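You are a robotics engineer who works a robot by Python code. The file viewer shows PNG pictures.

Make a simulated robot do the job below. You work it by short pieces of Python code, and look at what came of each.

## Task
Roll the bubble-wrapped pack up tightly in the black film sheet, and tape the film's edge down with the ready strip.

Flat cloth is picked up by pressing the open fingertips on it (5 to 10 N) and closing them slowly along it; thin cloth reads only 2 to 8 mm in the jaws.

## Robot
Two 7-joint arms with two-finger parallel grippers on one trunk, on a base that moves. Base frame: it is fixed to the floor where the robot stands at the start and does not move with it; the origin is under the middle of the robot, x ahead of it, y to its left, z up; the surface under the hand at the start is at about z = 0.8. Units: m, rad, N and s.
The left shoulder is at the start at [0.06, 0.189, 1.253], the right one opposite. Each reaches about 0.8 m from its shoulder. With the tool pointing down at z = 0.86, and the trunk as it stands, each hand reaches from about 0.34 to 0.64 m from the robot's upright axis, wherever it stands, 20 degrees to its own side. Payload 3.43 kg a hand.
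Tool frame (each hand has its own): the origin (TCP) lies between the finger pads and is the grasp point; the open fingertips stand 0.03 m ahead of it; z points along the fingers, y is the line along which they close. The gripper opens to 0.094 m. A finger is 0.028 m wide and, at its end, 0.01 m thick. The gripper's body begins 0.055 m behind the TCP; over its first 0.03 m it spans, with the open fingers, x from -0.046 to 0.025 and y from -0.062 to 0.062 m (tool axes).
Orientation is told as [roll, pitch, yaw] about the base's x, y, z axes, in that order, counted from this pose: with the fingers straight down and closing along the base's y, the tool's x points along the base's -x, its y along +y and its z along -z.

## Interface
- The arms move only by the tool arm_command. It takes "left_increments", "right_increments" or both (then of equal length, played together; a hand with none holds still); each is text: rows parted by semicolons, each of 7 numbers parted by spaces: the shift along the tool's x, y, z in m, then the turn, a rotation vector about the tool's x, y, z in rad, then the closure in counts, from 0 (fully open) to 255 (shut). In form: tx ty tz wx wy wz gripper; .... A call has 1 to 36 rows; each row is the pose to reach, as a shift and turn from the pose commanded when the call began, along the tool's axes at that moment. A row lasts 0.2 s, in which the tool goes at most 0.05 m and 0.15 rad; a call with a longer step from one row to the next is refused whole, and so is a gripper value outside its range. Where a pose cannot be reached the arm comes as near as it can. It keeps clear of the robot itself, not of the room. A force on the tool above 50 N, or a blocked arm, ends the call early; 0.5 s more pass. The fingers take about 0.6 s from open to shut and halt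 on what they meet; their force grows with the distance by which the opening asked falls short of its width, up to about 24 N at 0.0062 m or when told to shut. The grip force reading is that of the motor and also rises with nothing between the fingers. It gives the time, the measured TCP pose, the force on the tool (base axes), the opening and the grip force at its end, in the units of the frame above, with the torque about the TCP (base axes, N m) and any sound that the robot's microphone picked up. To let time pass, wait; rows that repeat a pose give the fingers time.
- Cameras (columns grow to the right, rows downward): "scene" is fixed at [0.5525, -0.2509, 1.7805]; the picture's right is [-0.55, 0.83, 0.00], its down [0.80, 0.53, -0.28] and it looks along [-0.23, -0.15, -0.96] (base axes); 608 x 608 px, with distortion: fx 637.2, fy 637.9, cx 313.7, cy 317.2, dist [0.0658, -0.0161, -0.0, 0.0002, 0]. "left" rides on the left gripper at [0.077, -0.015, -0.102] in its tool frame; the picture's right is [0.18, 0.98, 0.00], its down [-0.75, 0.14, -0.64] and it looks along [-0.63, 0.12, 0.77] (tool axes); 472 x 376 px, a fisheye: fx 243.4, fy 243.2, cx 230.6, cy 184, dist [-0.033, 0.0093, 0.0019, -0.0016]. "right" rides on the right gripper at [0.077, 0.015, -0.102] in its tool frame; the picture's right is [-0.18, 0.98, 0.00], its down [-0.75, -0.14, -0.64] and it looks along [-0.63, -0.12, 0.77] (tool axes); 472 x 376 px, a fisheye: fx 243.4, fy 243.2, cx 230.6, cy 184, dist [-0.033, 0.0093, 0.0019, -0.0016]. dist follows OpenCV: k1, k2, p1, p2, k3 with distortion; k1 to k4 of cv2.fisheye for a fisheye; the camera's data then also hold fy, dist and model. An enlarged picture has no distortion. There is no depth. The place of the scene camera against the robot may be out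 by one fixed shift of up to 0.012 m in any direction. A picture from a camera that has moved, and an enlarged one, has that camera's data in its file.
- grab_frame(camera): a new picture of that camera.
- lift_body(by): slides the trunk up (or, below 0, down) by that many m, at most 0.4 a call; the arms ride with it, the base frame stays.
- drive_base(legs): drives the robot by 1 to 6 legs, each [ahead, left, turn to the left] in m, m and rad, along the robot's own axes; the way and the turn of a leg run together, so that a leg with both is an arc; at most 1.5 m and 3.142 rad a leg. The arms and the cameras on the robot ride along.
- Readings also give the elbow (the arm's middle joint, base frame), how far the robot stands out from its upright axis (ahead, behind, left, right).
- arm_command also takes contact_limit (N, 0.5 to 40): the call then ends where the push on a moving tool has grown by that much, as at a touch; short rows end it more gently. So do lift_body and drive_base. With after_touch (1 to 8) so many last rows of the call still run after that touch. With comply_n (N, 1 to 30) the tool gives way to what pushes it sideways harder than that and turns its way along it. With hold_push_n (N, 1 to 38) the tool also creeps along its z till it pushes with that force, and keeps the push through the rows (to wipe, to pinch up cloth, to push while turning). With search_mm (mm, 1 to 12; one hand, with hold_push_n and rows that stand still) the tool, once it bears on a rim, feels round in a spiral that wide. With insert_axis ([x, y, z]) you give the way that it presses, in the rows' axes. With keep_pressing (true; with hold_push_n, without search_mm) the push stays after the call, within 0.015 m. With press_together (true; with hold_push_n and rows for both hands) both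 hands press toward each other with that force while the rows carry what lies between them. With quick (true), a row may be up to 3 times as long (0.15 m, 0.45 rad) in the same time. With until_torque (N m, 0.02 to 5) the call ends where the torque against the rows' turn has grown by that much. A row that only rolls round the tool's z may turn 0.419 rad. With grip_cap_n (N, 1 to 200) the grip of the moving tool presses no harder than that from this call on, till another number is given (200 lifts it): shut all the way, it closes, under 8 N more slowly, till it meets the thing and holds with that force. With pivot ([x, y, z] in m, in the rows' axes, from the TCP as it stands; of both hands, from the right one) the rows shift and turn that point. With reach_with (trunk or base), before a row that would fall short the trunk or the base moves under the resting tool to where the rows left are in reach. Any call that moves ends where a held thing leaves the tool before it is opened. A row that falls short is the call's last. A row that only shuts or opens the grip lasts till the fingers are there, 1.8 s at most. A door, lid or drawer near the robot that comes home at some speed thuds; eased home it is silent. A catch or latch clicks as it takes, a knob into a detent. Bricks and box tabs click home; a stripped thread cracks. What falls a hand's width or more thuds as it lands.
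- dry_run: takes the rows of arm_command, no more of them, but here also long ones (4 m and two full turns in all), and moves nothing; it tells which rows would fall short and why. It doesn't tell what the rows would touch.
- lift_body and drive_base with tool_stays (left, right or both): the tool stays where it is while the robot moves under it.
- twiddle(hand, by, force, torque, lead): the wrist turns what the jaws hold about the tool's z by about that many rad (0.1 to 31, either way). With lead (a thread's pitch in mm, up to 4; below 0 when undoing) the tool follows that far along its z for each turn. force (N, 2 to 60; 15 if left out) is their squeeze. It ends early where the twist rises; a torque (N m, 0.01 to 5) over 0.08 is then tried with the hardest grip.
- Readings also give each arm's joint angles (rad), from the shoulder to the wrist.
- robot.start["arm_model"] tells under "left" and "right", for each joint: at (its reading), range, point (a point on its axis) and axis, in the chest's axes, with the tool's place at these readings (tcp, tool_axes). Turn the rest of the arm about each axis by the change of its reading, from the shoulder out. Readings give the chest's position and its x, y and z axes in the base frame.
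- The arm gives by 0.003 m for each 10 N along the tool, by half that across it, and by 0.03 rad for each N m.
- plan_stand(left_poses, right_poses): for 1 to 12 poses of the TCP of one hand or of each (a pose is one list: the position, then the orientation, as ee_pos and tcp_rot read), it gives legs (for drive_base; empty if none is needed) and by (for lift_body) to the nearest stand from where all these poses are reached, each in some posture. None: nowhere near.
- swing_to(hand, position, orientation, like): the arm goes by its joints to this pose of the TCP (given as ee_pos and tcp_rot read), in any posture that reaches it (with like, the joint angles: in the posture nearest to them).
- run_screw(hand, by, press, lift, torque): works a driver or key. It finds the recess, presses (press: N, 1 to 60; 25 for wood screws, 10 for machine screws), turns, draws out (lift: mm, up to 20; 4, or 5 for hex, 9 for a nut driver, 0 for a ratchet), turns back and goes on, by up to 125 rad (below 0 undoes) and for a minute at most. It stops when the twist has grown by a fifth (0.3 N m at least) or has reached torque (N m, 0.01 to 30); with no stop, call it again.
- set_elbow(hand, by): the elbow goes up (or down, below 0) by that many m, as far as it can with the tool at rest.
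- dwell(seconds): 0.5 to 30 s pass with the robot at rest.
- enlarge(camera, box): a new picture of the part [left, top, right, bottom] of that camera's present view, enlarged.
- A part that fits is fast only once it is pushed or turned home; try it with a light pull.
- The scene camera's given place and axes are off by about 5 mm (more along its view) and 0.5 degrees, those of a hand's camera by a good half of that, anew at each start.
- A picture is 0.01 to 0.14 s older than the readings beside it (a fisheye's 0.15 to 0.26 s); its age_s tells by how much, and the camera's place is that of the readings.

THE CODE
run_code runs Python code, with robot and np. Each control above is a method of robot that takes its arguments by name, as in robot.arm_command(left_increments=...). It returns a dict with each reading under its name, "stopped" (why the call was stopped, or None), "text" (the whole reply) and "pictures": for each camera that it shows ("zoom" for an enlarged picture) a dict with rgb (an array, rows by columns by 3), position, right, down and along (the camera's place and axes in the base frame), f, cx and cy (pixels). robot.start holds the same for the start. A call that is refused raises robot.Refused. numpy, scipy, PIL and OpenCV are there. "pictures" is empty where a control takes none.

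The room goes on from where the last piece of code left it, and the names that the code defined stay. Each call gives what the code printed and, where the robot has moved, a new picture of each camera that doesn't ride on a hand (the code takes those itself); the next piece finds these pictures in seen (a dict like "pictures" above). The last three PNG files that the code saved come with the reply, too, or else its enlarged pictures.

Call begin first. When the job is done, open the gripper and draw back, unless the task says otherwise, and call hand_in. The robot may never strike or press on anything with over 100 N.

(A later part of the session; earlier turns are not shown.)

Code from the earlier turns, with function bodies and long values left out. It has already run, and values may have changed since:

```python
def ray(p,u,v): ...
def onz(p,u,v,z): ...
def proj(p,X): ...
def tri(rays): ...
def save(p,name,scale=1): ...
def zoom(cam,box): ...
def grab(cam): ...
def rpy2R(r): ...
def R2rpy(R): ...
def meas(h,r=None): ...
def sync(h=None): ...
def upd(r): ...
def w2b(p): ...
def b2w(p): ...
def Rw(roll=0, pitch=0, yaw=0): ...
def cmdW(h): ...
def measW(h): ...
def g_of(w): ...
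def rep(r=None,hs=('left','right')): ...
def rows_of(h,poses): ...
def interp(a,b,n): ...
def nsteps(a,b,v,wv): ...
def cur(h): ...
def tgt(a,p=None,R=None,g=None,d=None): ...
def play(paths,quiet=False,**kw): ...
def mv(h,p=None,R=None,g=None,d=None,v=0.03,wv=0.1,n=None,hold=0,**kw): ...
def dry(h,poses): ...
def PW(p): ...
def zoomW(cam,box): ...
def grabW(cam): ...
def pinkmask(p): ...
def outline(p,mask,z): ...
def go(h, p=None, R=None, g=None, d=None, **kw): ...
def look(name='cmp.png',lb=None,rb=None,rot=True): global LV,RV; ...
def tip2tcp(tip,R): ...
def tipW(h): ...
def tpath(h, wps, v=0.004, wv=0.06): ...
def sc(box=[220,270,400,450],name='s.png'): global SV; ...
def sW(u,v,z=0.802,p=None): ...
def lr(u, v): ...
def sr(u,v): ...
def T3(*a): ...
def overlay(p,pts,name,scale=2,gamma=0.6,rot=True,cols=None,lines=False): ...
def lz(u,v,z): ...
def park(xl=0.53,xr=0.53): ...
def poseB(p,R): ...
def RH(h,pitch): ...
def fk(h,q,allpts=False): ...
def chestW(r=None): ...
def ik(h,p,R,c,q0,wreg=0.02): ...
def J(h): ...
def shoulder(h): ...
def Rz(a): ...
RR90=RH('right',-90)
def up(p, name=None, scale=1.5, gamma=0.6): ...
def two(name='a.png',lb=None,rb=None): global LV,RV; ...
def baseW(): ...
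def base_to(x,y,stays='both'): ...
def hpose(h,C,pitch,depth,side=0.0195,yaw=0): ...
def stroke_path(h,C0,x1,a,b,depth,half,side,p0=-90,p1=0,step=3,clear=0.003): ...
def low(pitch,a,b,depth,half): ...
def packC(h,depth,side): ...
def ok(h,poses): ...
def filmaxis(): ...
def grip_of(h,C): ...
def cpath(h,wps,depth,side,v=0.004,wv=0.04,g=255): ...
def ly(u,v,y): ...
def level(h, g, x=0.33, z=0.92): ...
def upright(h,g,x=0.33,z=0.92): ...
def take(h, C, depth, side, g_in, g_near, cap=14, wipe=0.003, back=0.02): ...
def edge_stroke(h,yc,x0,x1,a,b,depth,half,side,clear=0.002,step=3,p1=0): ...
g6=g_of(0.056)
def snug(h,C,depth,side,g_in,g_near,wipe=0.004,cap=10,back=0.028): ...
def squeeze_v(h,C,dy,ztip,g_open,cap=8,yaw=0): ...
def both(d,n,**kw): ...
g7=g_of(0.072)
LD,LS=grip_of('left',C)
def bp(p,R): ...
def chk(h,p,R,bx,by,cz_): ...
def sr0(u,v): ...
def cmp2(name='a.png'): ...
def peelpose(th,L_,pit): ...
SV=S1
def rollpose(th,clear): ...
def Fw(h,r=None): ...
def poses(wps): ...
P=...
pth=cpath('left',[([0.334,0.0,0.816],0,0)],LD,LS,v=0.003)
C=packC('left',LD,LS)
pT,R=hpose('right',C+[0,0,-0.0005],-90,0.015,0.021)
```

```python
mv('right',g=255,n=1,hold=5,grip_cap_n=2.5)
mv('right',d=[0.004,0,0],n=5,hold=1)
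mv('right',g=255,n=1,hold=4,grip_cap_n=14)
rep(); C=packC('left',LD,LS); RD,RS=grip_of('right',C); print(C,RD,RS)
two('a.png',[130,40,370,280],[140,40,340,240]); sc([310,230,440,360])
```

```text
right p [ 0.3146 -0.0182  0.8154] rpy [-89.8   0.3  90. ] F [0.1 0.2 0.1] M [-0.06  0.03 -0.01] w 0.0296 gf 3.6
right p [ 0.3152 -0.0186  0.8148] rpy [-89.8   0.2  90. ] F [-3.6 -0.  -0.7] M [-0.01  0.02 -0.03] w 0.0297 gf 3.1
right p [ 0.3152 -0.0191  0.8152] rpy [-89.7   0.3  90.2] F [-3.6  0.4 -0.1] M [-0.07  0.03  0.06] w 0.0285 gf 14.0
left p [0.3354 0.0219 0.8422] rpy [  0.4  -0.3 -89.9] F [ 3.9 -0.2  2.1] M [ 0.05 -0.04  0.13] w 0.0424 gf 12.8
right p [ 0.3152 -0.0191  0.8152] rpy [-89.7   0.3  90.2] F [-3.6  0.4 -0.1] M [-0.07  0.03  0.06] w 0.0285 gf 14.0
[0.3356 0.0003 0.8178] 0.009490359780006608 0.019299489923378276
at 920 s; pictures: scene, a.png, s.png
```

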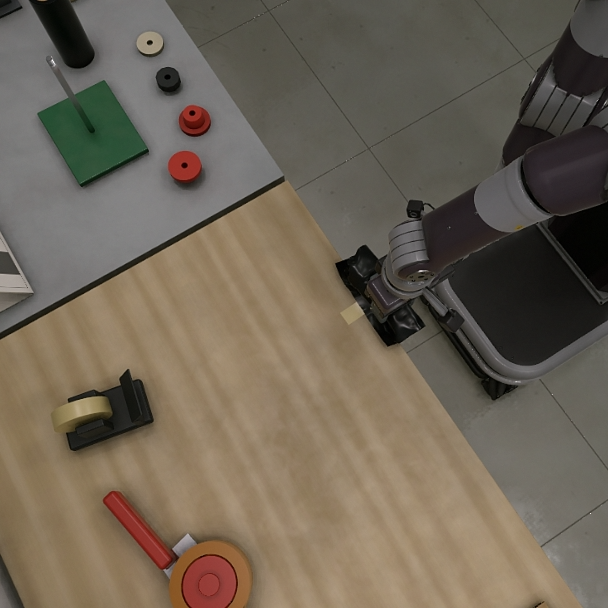

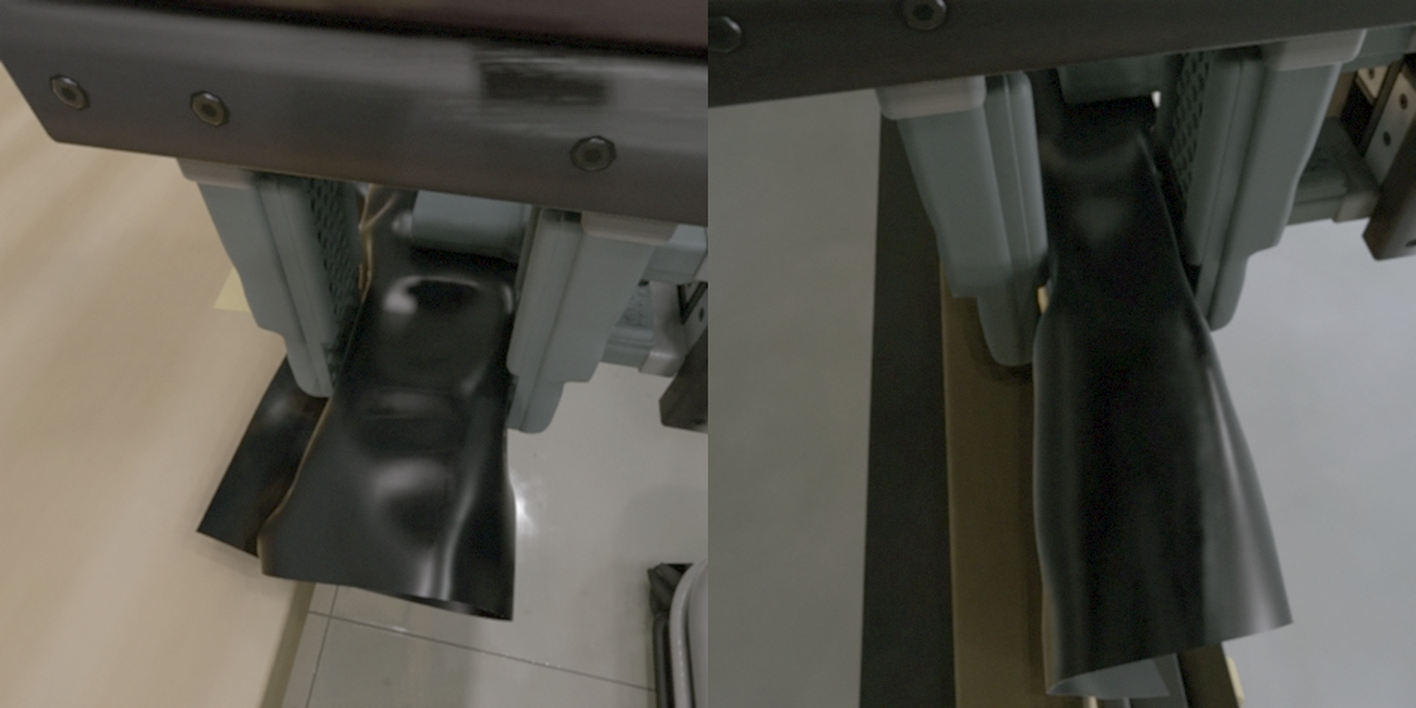

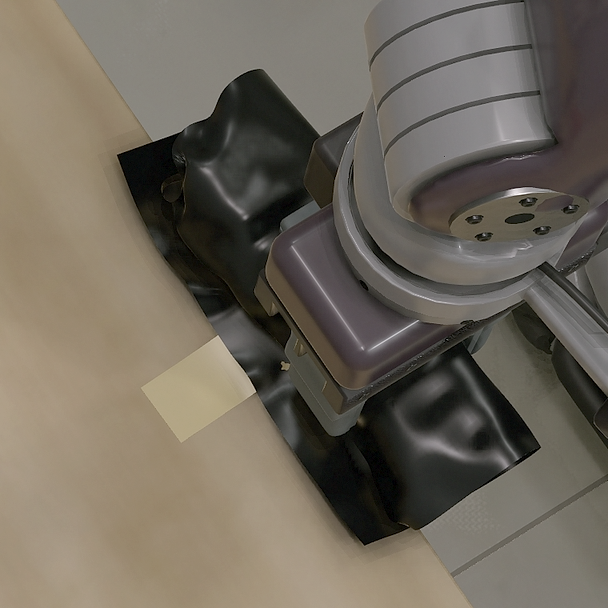

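```python
mv('right',d=[-0.003,0,0],n=3,hold=1); rep()
C=packC('left',LD,LS); RD,RS=grip_of('right',C); print(C,RD,RS)
mv('left',g=g_of(0.052),n=4,hold=2)
sync('left'); mv('left',d=[0,0,0.055],v=0.005,contact_limit=4)
rep(); C=packC('right',RD,RS); print(C)
two('a.png',[130,40,370,280],[140,40,340,240]); sc([310,230,440,360])
```

```text
right p [ 0.3145 -0.0175  0.8162] rpy [-89.6   0.3  90.2] F [-1.8 -1.4  0.5] M [-0.07  0.07 -0.02] w 0.0285 gf 14.2
left p [0.3345 0.021  0.842 ] rpy [  0.2  -0.3 -89.9] F [2.9 0.2 1.6] M [ 0.02 -0.1   0.02] w 0.0424 gf 13.2
right p [ 0.3145 -0.0175  0.8162] rpy [-89.6   0.3  90.2] F [-1.8 -1.4  0.5] M [-0.07  0.07 -0.02] w 0.0285 gf 14.2
[ 0.3346 -0.0006  0.8176] 0.00981051337729966 0.01685153563408099
left p [0.3336 0.0215 0.8406] rpy [ -0.2  -0.1 -89.9] F [ 0.2 -0.  -0.7] M [ 0.04 -0.   -0.02] w 0.0524 gf 0.1
left p [0.335  0.022  0.8955] rpy [ -0.2  -0.1 -89.9] F [-0.3  0.4  0.9] M [-0.04 -0.01 -0.01] w 0.0524 gf 0.0
left p [0.335  0.022  0.8955] rpy [ -0.2  -0.1 -89.9] F [-0.3  0.4  0.9] M [-0.04 -0.01 -0.01] w 0.0524 gf 0.0
right p [ 0.3146 -0.0171  0.8163] rpy [-89.8   0.1  90.2] F [-0.5  0.4  0.2] M [-0.02  0.01  0.  ] w 0.0283 gf 13.3
[ 0.3347 -0.0002  0.8162]
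at 925 s; pictures: scene, a.png, s.png
```

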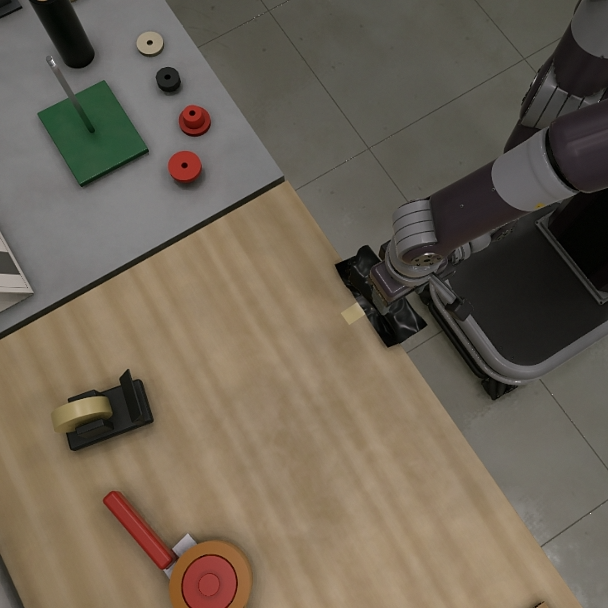

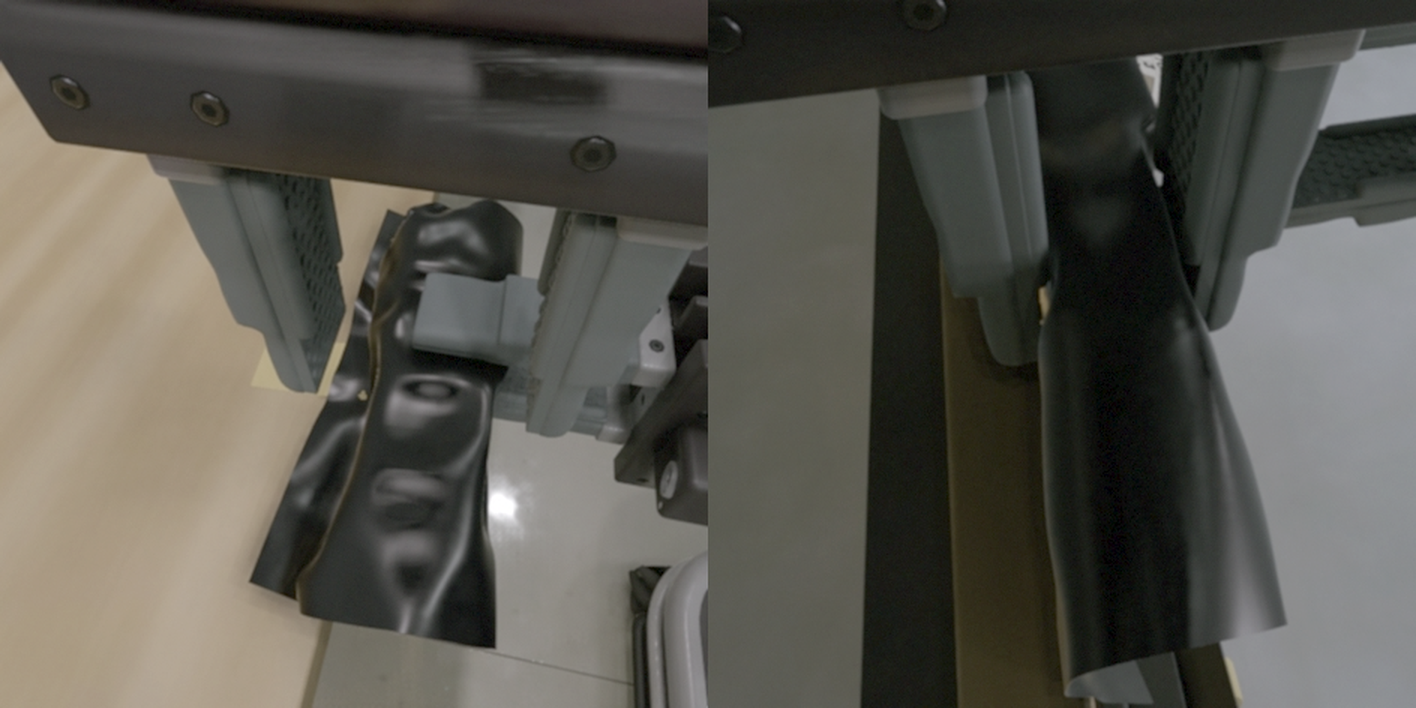

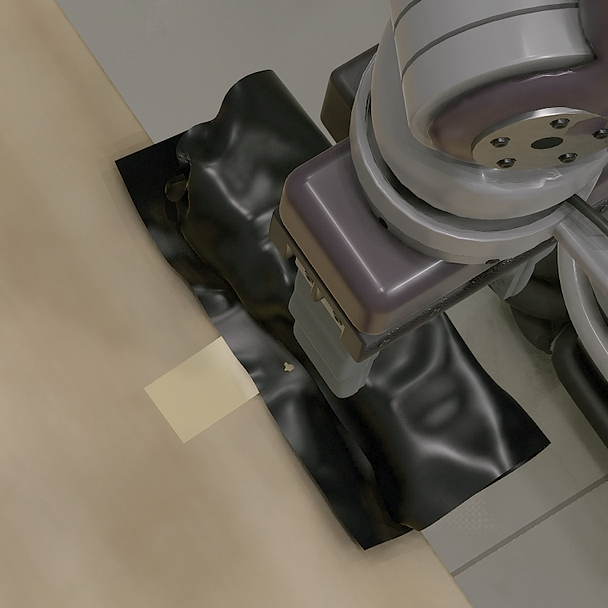

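```python
Rv=Rw(yaw=-90,roll=-35)
P=[(np.array([0.35,0.16,0.90]),RH('left',0),g7),(np.array([0.37,0.16,0.875]),Rv,g7)]
ok('left',P)
go('left',p=P[0][0],R=P[0][1],g=g7); go('left',p=P[1][0],R=P[1][1],g=g7)
base_to(-0.16,measW('right')[0][1]+0.189)
rep(); C=packC('right',RD,RS); print(C, shoulder('right'))
P=[(np.array([0.38,0.155,0.862]),Rw(yaw=-90,roll=-44),g7)]; ok('left',P); go('left',p=P[0][0],R=P[0][1])
path,info=edge_stroke('right',C[1],0.337,0.39,0.02,0.012,RD,0.0145,RS,clear=0.0045)
for i in info[::2]: print([float(x) for x in i])
ok('right',path)
two('a.png',[140,50,310,220],[140,40,340,240]); sc([310,230,440,360])
```

```text
left p [0.3492 0.1601 0.9008] rpy [ -0.3  -0.1 -90. ] F [0.  0.2 0.4] M [-0.02 -0.02 -0.02] w 0.0723 gf 0.1
left p [0.3688 0.1604 0.8723] rpy [  0.1 -35.1 -89.8] F [ 0.1 -0.5 -0.3] M [-0.01  0.02 -0.02] w 0.0723 gf 0.1
base (array([-0.1594,  0.1732]), np.float64(-0.00039433326138926805)) chest z 1.2012
left p [0.3681 0.157  0.8731] rpy [ -0.1 -34.8 -89.7] F [ 0.5  0.  -1. ] M [-0.01 -0.    0.02] w 0.0723 gf 0.1
right p [ 0.3135 -0.021   0.8151] rpy [-89.8   0.1  90.2] F [-0.4 -0.8  0.2] M [0.   0.02 0.02] w 0.0281 gf 12.3
[ 0.3337 -0.0041  0.815 ] [-0.0957 -0.0152  1.1016]
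left p [0.3807 0.154  0.8631] rpy [  0.1 -43.9 -90.3] F [-0.4  0.5 -0.1] M [ 0.01 -0.02  0.  ] w 0.0723 gf 0.1
[-87.0, 0.3388, 0.8173, 0.3534]
[-81.0, 0.3423, 0.8188, 0.356]
[-75.0, 0.3458, 0.8201, 0.3585]
[-69.0, 0.3484, 0.8214, 0.3599]
[-63.0, 0.3507, 0.8225, 0.3609]
[-57.0, 0.3537, 0.8235, 0.3625]
[-51.0, 0.3569, 0.8244, 0.3641]
[-45.0, 0.3603, 0.8251, 0.3659]
[-39.0, 0.367, 0.8256, 0.371]
[-33.0, 0.3706, 0.8259, 0.3729]
[-27.0, 0.3741, 0.826, 0.3747]
[-21.0, 0.3776, 0.826, 0.3765]
[-15.0, 0.3812, 0.8258, 0.3783]
[-9.0, 0.3847, 0.8254, 0.3801]
[-3.0, 0.3882, 0.8248, 0.382]
at 937 s; pictures: scene, a.png, s.png
```

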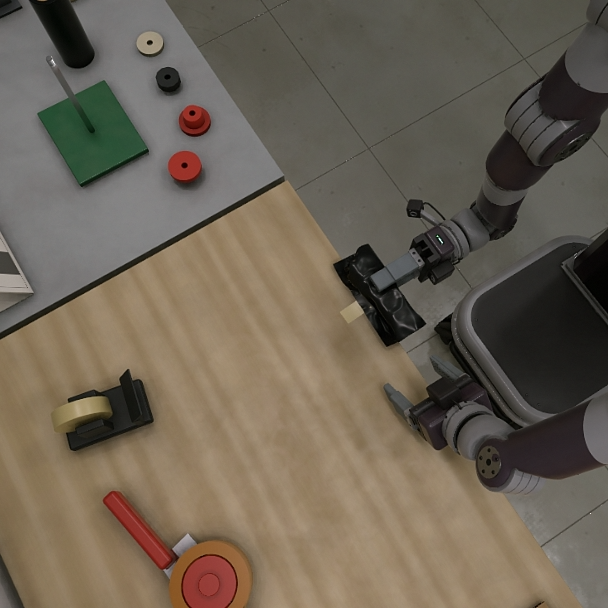

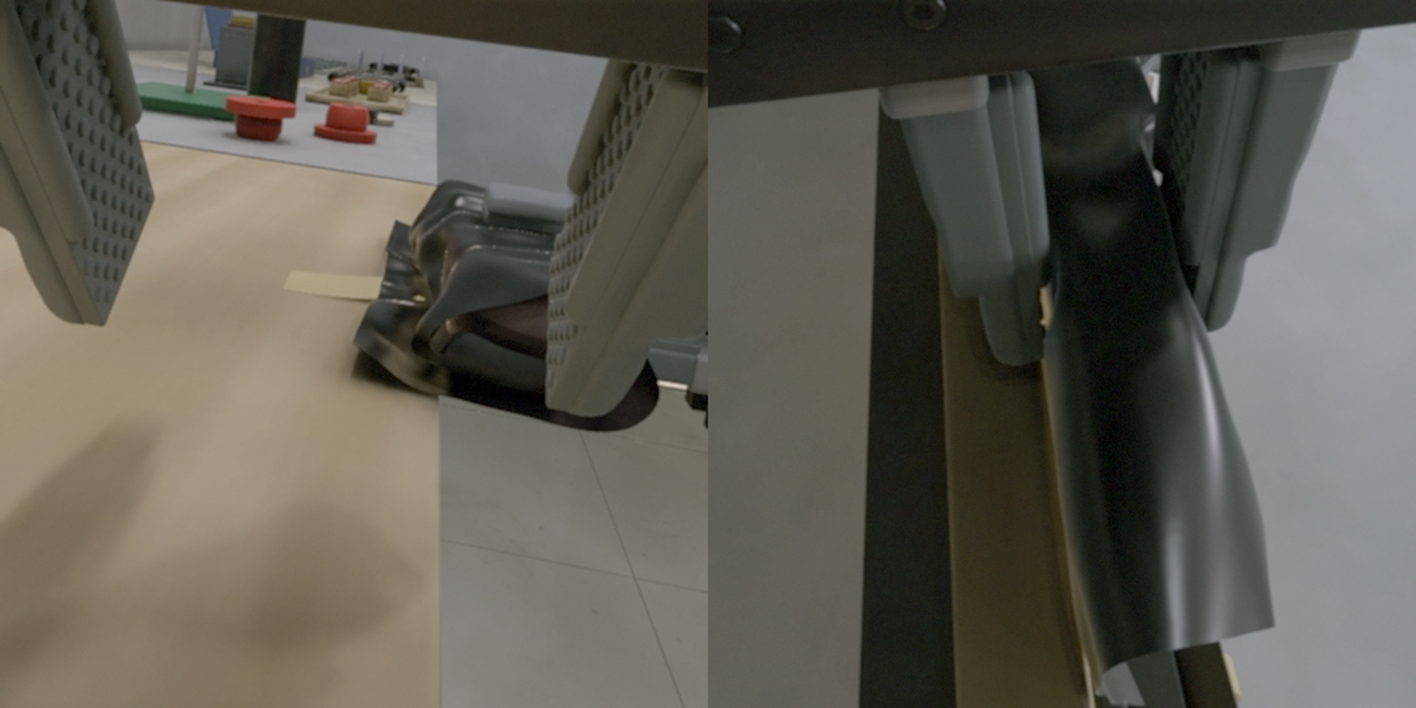

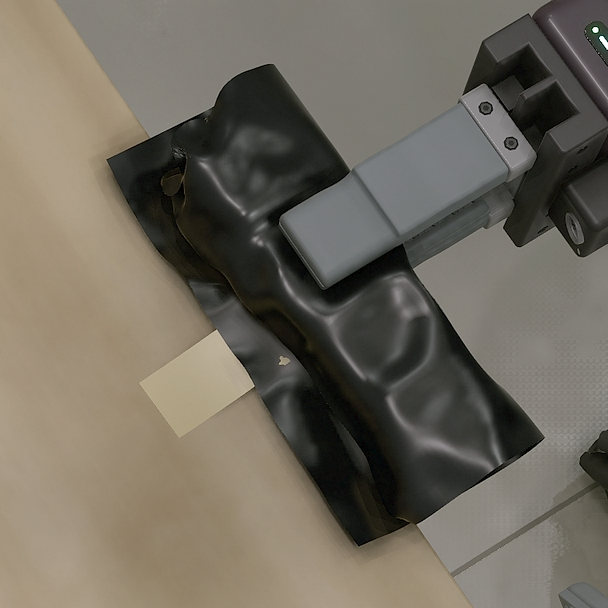

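```python
sync('right'); yc=C[1]+0.002
path,info=edge_stroke('right',yc,0.337,0.392,0.02,0.012,RD,0.0145,RS,clear=0.0045)
pa,Ra=hpose('right',[0.337,yc,0.8165],-90,RD,RS); mv('right',p=pa,R=Ra,v=0.002,quiet=True)
r_=play({'right':path[:19]},contact_limit=6); print(info[18],packC('right',RD,RS))
two('a.png',[140,50,310,220],[120,40,360,280]); sc([300,235,430,365])
```

```text
right p [ 0.3623 -0.0189  0.844 ] rpy [-33.    0.2  89.9] F [-0.9 -0.2  1.4] M [-0.05 -0.01  0.01] w 0.0265 gf 13.2
(np.float64(-33.0), np.float64(0.3718), np.float64(0.8259), np.float64(0.3741)) [ 0.3734 -0.0021  0.827 ]
at 942 s; pictures: scene, a.png, s.png
```

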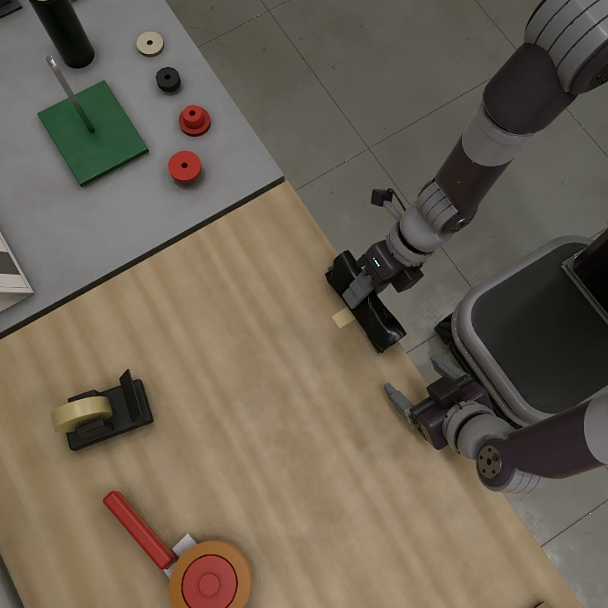

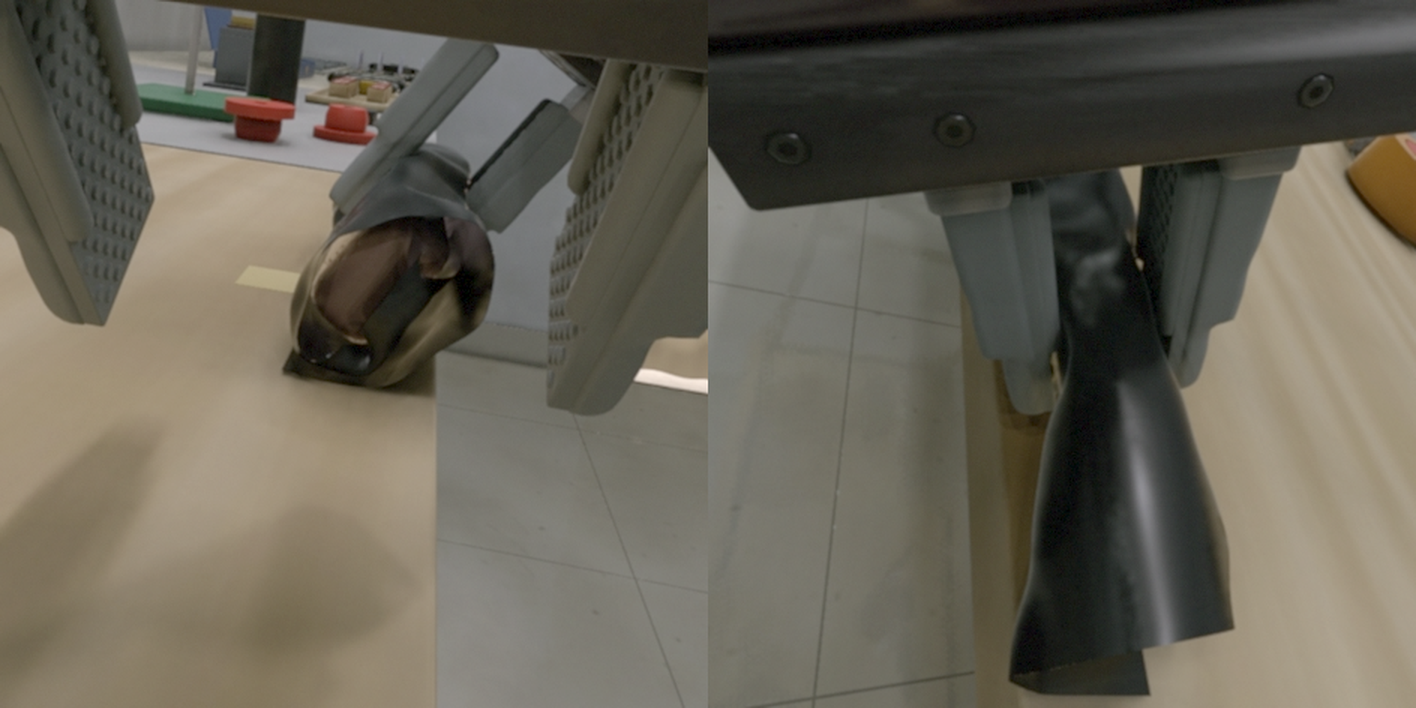

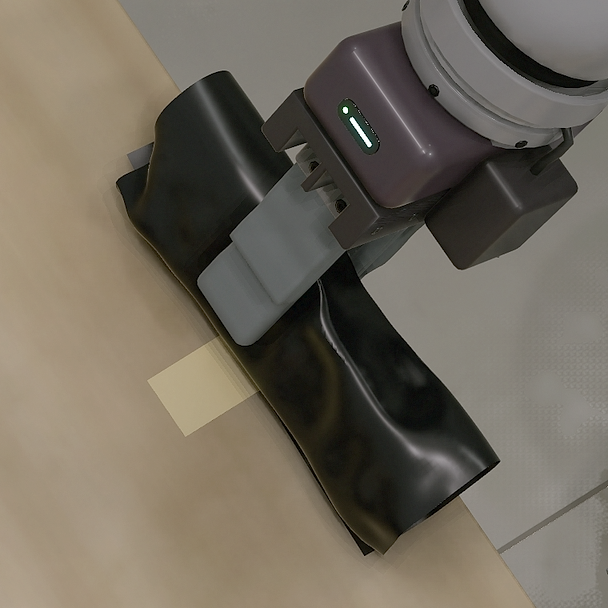

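```python
sync('right')
mv('right',d=[0.0,0,0.002],n=2,quiet=True)
mv('right',d=[0.035,0,0],v=0.004,quiet=True)
sync('right')
mv('right',d=[0,0,-0.008],v=0.001,contact_limit=3); print(packC('right',RD,RS))
LV0=zoomW('left',[170,70,310,210])
mv('right',d=[-0.012,0,-0.001],v=0.0015,hold=2,contact_limit=7); print(packC('right',RD,RS))
LV=LV0; RV=zoomW('left',[170,70,310,210]); cmp2(); sc([290,240,420,370])
```

```text
right p [ 0.3972 -0.0192  0.8447] rpy [-33.    0.2  89.9] F [0.1 0.4 0.5] M [-0.04 -0.04  0.01] w 0.0264 gf 13.0
STOPPED stopped in row 4 (right hand): the force on the tool changed by as much as was asked; the commanded pose now lies on the row's line, as far along as the tool got
[ 0.4082 -0.0024  0.8277]
right p [ 0.387  -0.0185  0.8445] rpy [-33.2   0.3  90. ] F [-0.2  0.2  2.7] M [-0.08 -0.1   0.02] w 0.0264 gf 13.4
[ 0.3981 -0.0018  0.8275]
at 949 s; pictures: scene, a.png, s.png
```

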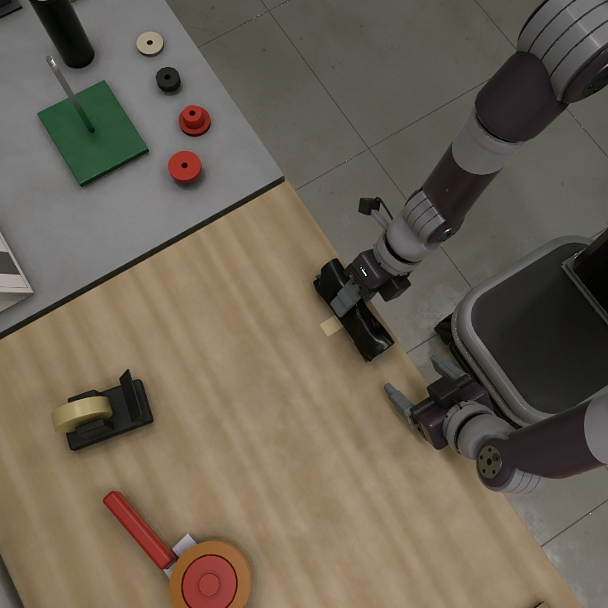

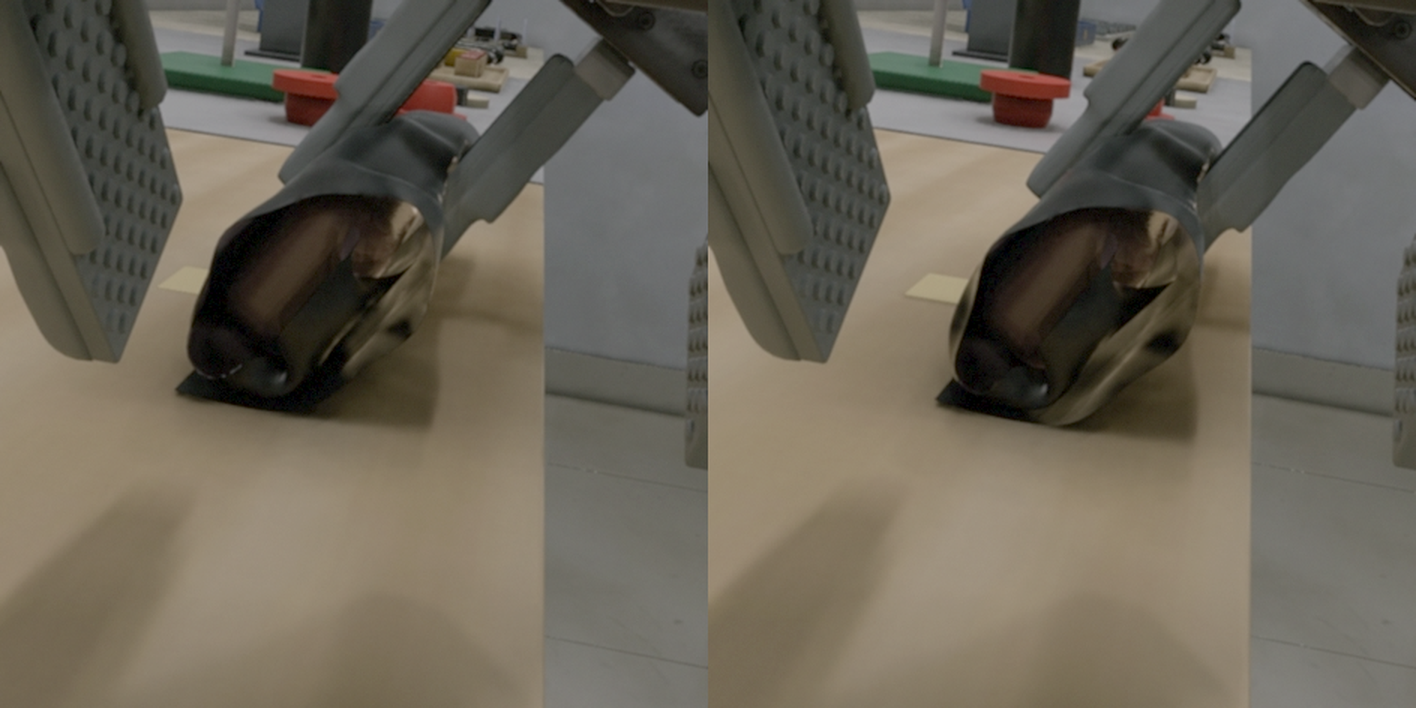

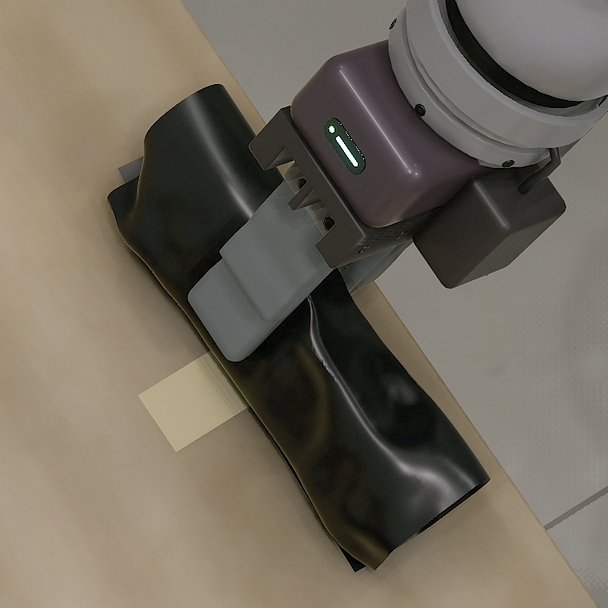

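```python
sync('right'); C=packC('right',RD,RS)
def piv(th): t=np.radians(th); return np.array([0.015*np.sin(t)-0.007*np.cos(t),0,-(0.015*np.cos(t)+0.007*np.sin(t))])
A_=C+piv(33); print(A_)
pth=[(*hpose('right',A_+[-0.002*(33-th)/33,0,0]-piv(th),-th,RD,RS),255) for th in np.arange(30,-0.1,-2.5)]
ok('right',pth); play({'right':pth},contact_limit=7); print(packC('right',RD,RS))
two('a.png',[170,70,310,210],[120,40,360,280]); sc([290,240,420,370])
```

```text
[ 0.4004 -0.0018  0.8111]
right p [ 0.4049 -0.018   0.8459] rpy [ 0.2 -0.3 89.8] F [0.8 0.1 1.7] M [ 0.01  0.   -0.04] w 0.0265 gf 13.2
[ 0.4049 -0.001   0.8258]
at 953 s; pictures: scene, a.png, s.png
```

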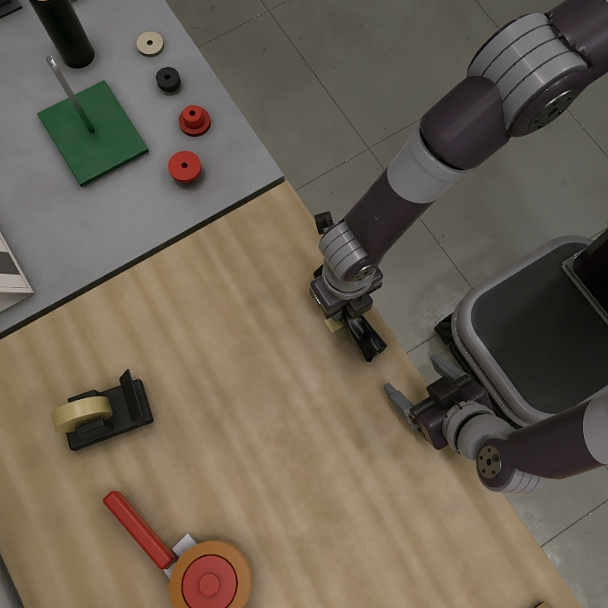

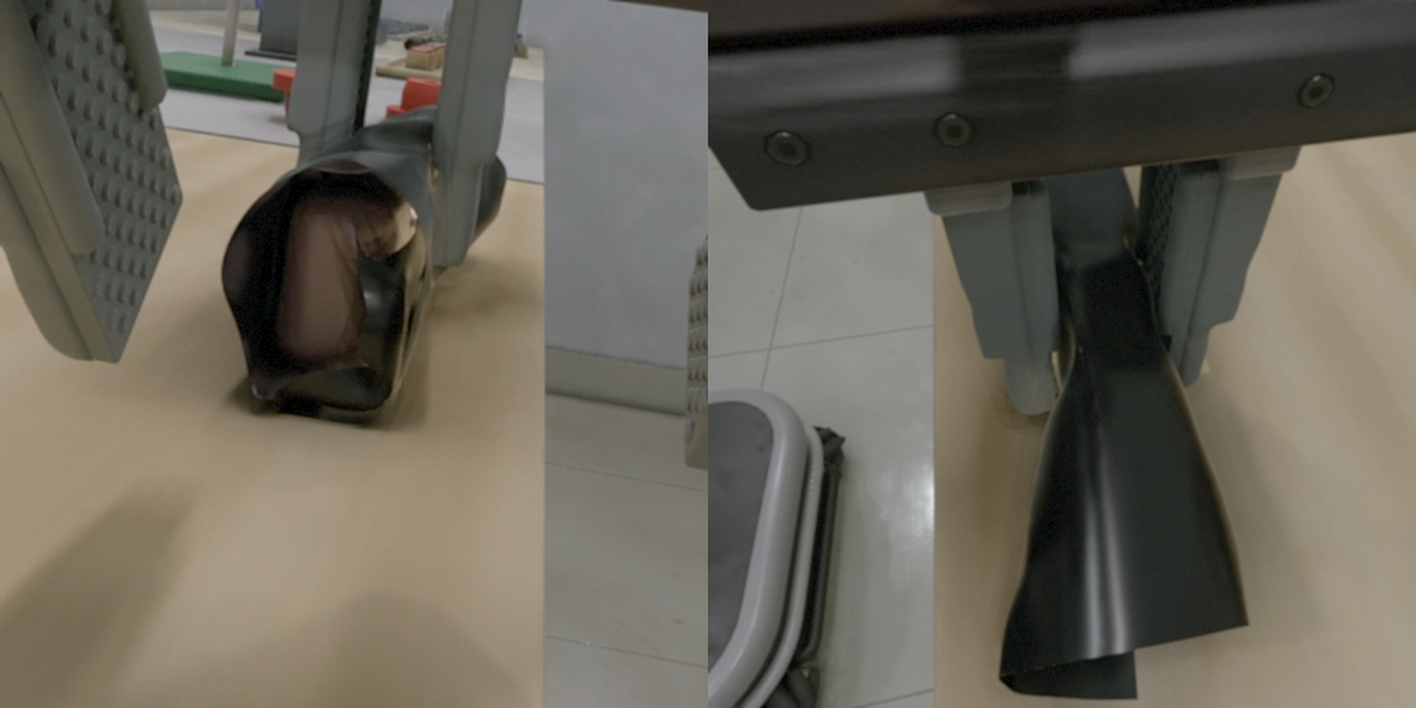

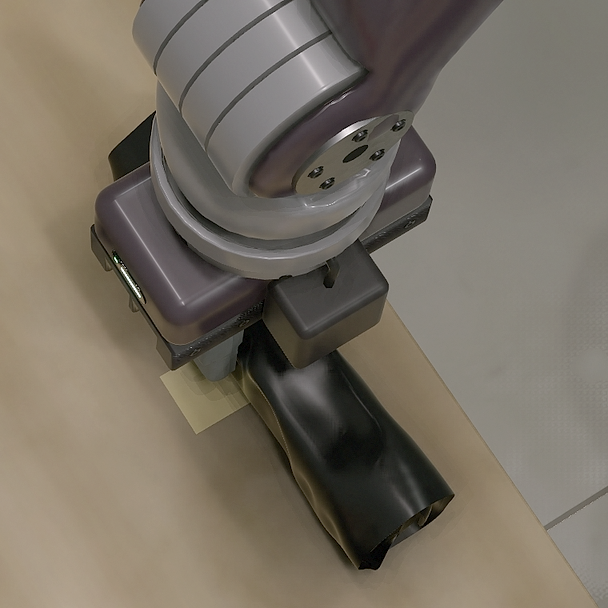

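```python
print(sW(162,376,0.802),sW(196,433,0.802),packC('right',RD,RS))
mv('right',n=1,hold=12,hold_push_n=8); print(packC('right',RD,RS))
two('a.png',[170,70,310,210],[120,40,360,280]); sc([300,285,400,385])
```

```text
[ 0.4367 -0.0168  0.802 ] [0.4377 0.0063 0.802 ] [ 0.4049 -0.001   0.8258]
right p [ 0.403  -0.0186  0.8446] rpy [ 0.1 -0.2 89.8] F [1.8 0.2 6.7] M [ 0.03  0.   -0.01] w 0.0265 gf 13.3
[ 0.403  -0.0017  0.8245]
at 955 s; pictures: scene, a.png, s.png
```

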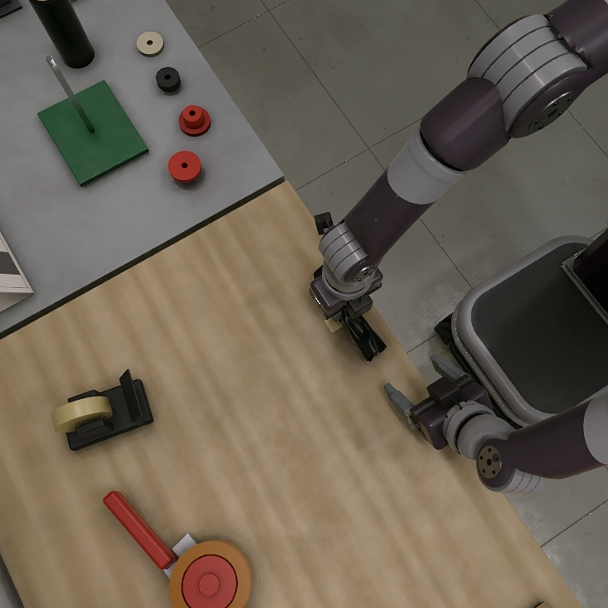

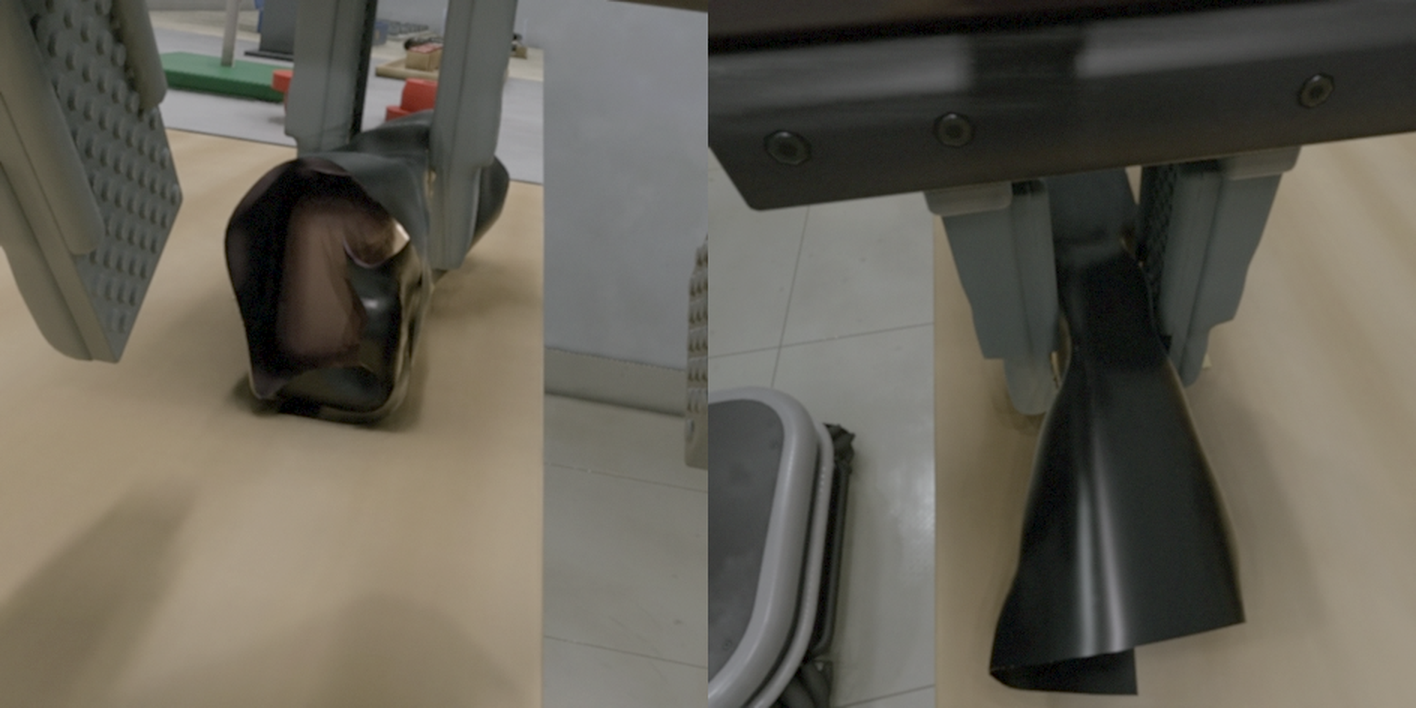

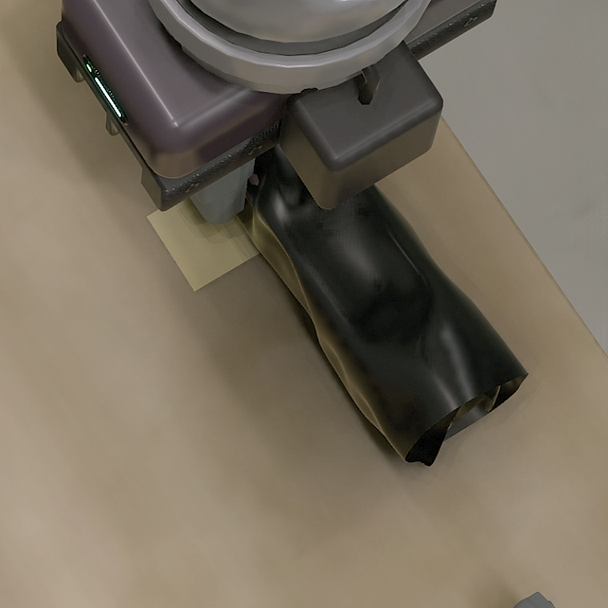

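```python
T3(sr(147,216),lr(1210,366)); print(packC('right',RD,RS))
S2=SV
# earlier level-state picture: same camera, box [310,230,440,360]
SV=zoomW('scene',[310,230,440,360]); print('level state',sW(139,383,0.802),sW(179,437,0.802),'edge',sW(216,330,0.802),sW(254,387,0.802),'C 0.3337')
SV=S2
Rv=Rz(35)@Rw(yaw=-90,roll=-44)
P=[(np.array([0.33,0.15,0.87]),Rw(yaw=-90,roll=-44),g7),(np.array([0.325,0.09,0.862]),Rv,g7)]
print(dry('left',P))
```

```text
[ 0.4378 -0.0185  0.7986] [0.0012 0.0012]
[ 0.403  -0.0017  0.8245]
level state [ 0.4087 -0.0159  0.802 ] [0.4075 0.0074 0.802 ] edge [ 0.376  -0.0179  0.802 ] [0.3762 0.0061 0.802 ] C 0.3337
every row is in reach
at 955 s; pictures: scene, 1058_zoom.png
```

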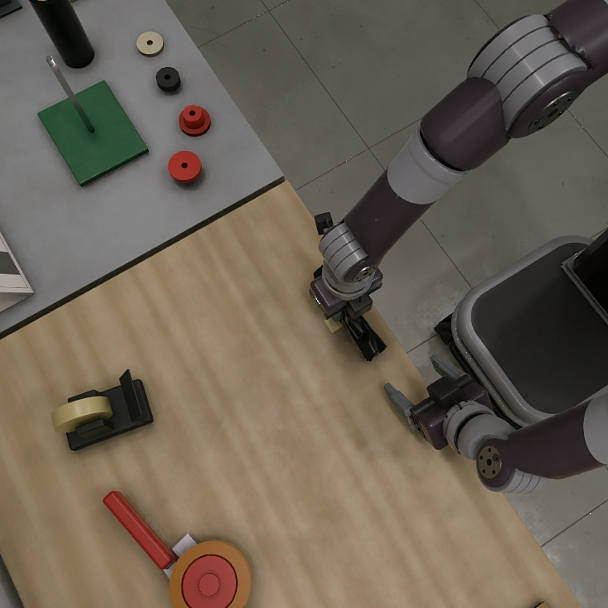

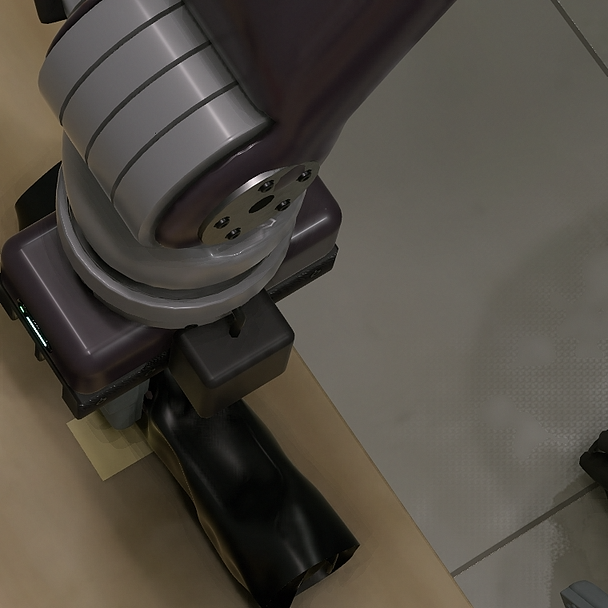

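```python
mv('right',d=[-0.004,0,0],n=8,hold=3,hold_push_n=7); print(packC('right',RD,RS))
sc([300,285,400,385])
go('left',p=P[0][0],R=P[0][1]); go('left',p=P[1][0],R=P[1][1],v=0.01)
two('a.png',[150,40,330,220],[150,70,290,210])
```

```text
right p [ 0.4011 -0.0183  0.844 ] rpy [-0.1 -0.2 89.8] F [ 2.7 -0.6  7.3] M [ 0.01 -0.03  0.02] w 0.0265 gf 12.6
[ 0.4011 -0.0014  0.8239]
left p [0.3313 0.149  0.8686] rpy [  0.1 -44.1 -90.1] F [ 1.2  0.1 -1.2] M [ 0.01 -0.03  0.03] w 0.0723 gf 0.0
left p [0.3253 0.0894 0.8621] rpy [ -0.3 -43.9 -54.9] F [-1.   0.5  0.3] M [-0.01  0.03 -0.04] w 0.0723 gf 0.0
at 962 s; pictures: scene, s.png, a.png
```

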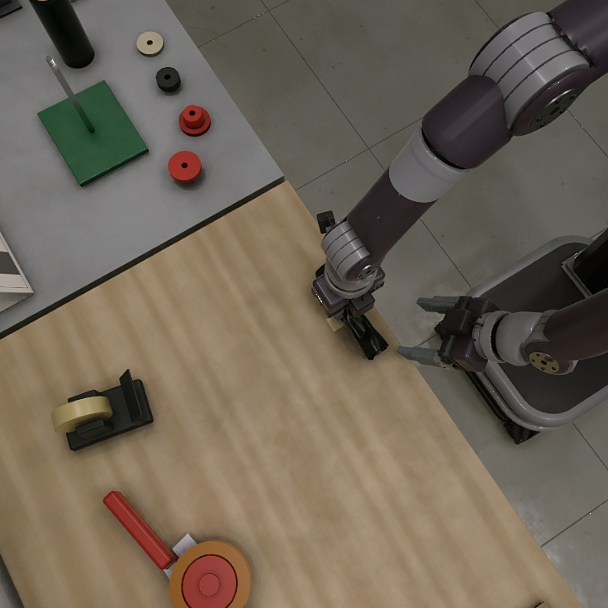

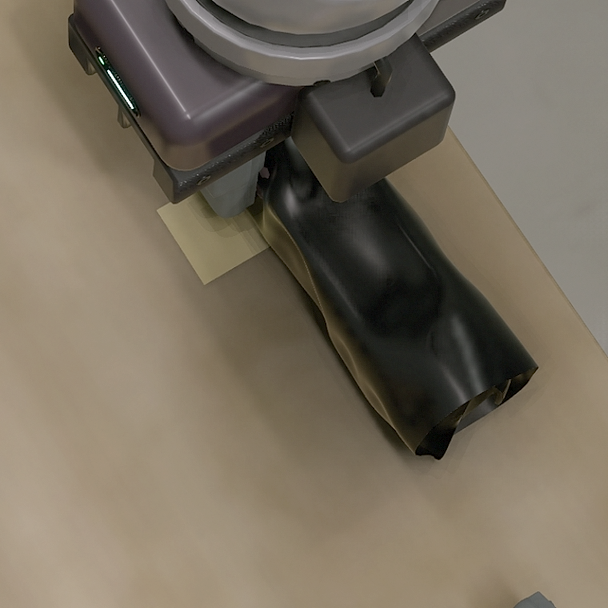

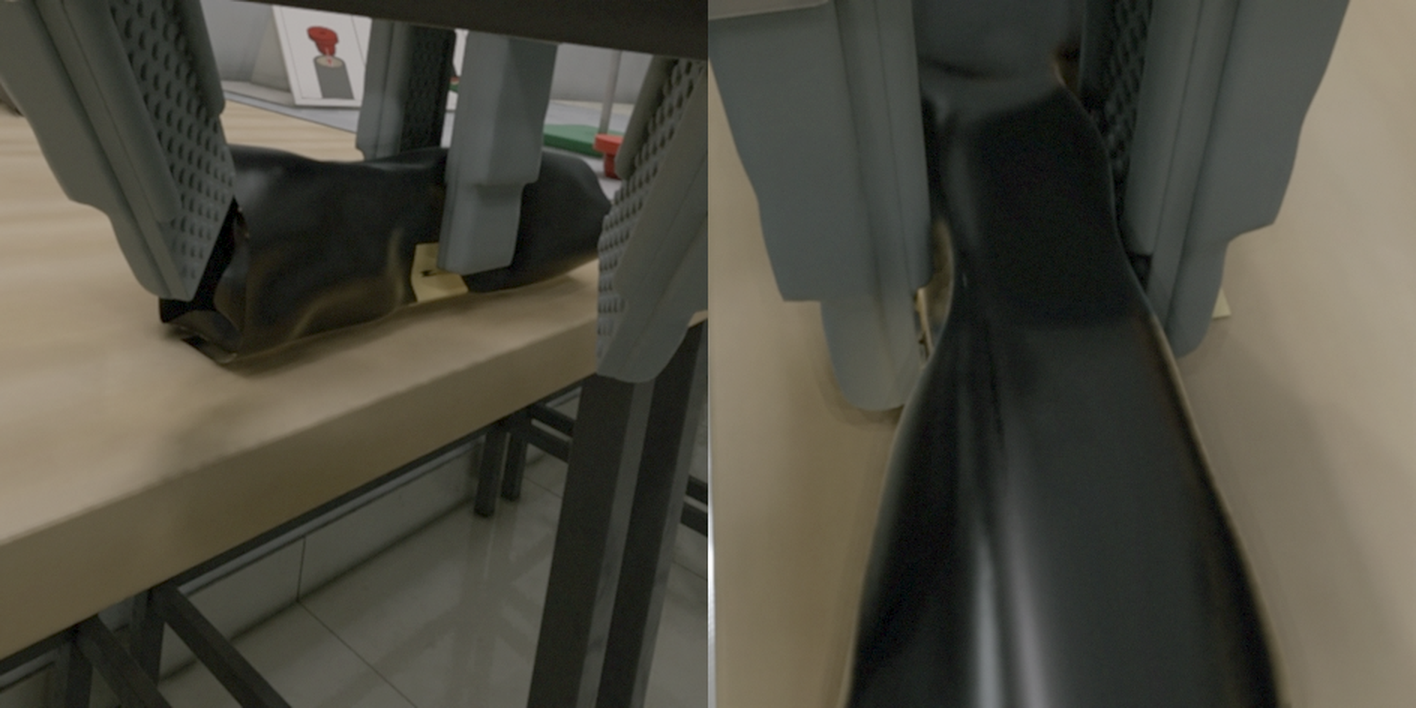

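```python
P=[(np.array([0.33,0.15,0.88]),Rw(yaw=-90,roll=-44),g7),(np.array([0.33,0.16,0.93]),RH('left',0),g7)]; ok('left',P)
for q_ in P: mv('left',p=q_[0],R=q_[1],v=0.02,quiet=True)
sync('right'); C=packC('right',RD,RS)
pth=cpath('right',[([C[0],C[1],0.8262],0,0),([0.366,0.0,0.8265],0,0)],RD,RS,v=0.003); ok('right',pth); play({'right':pth},contact_limit=4)
print(J('left'),J('right'))
base_to(-0.178,-0.05); rep(); print(J('left'),J('right'),packC('right',RD,RS))
```

```text
right p [ 0.3644 -0.0178  0.8448] rpy [ 0.1 -0.3 90.3] F [0.  0.1 0.2] M [-0.01  0.    0.  ] w 0.0265 gf 12.9
[-0.449  0.951  0.276  1.321 -0.009  0.592 -1.121] [ 0.007  1.119  0.374  1.169  0.009  0.478 -1.592]
base (array([-0.1747, -0.0478]), np.float64(0.0016056667386107337)) chest z 1.2283
left p [0.3302 0.1612 0.9316] rpy [  0.1   0.2 -90.3] F [ 0.1 -0.9  0.4] M [ 0.   -0.01  0.03] w 0.0723 gf 0.0
right p [ 0.3658 -0.0149  0.8449] rpy [ 0.1 -0.2 90.3] F [ 0.  -0.5 -0.4] M [ 0.    0.01 -0.04] w 0.0265 gf 12.6
[ 0.044  0.859  0.344  1.429 -0.007  0.504 -1.614] [-0.431  1.389  0.175  0.819  0.005  0.757 -1.15 ] [0.3657 0.002  0.8248]
at 976 s; pictures: scene
```

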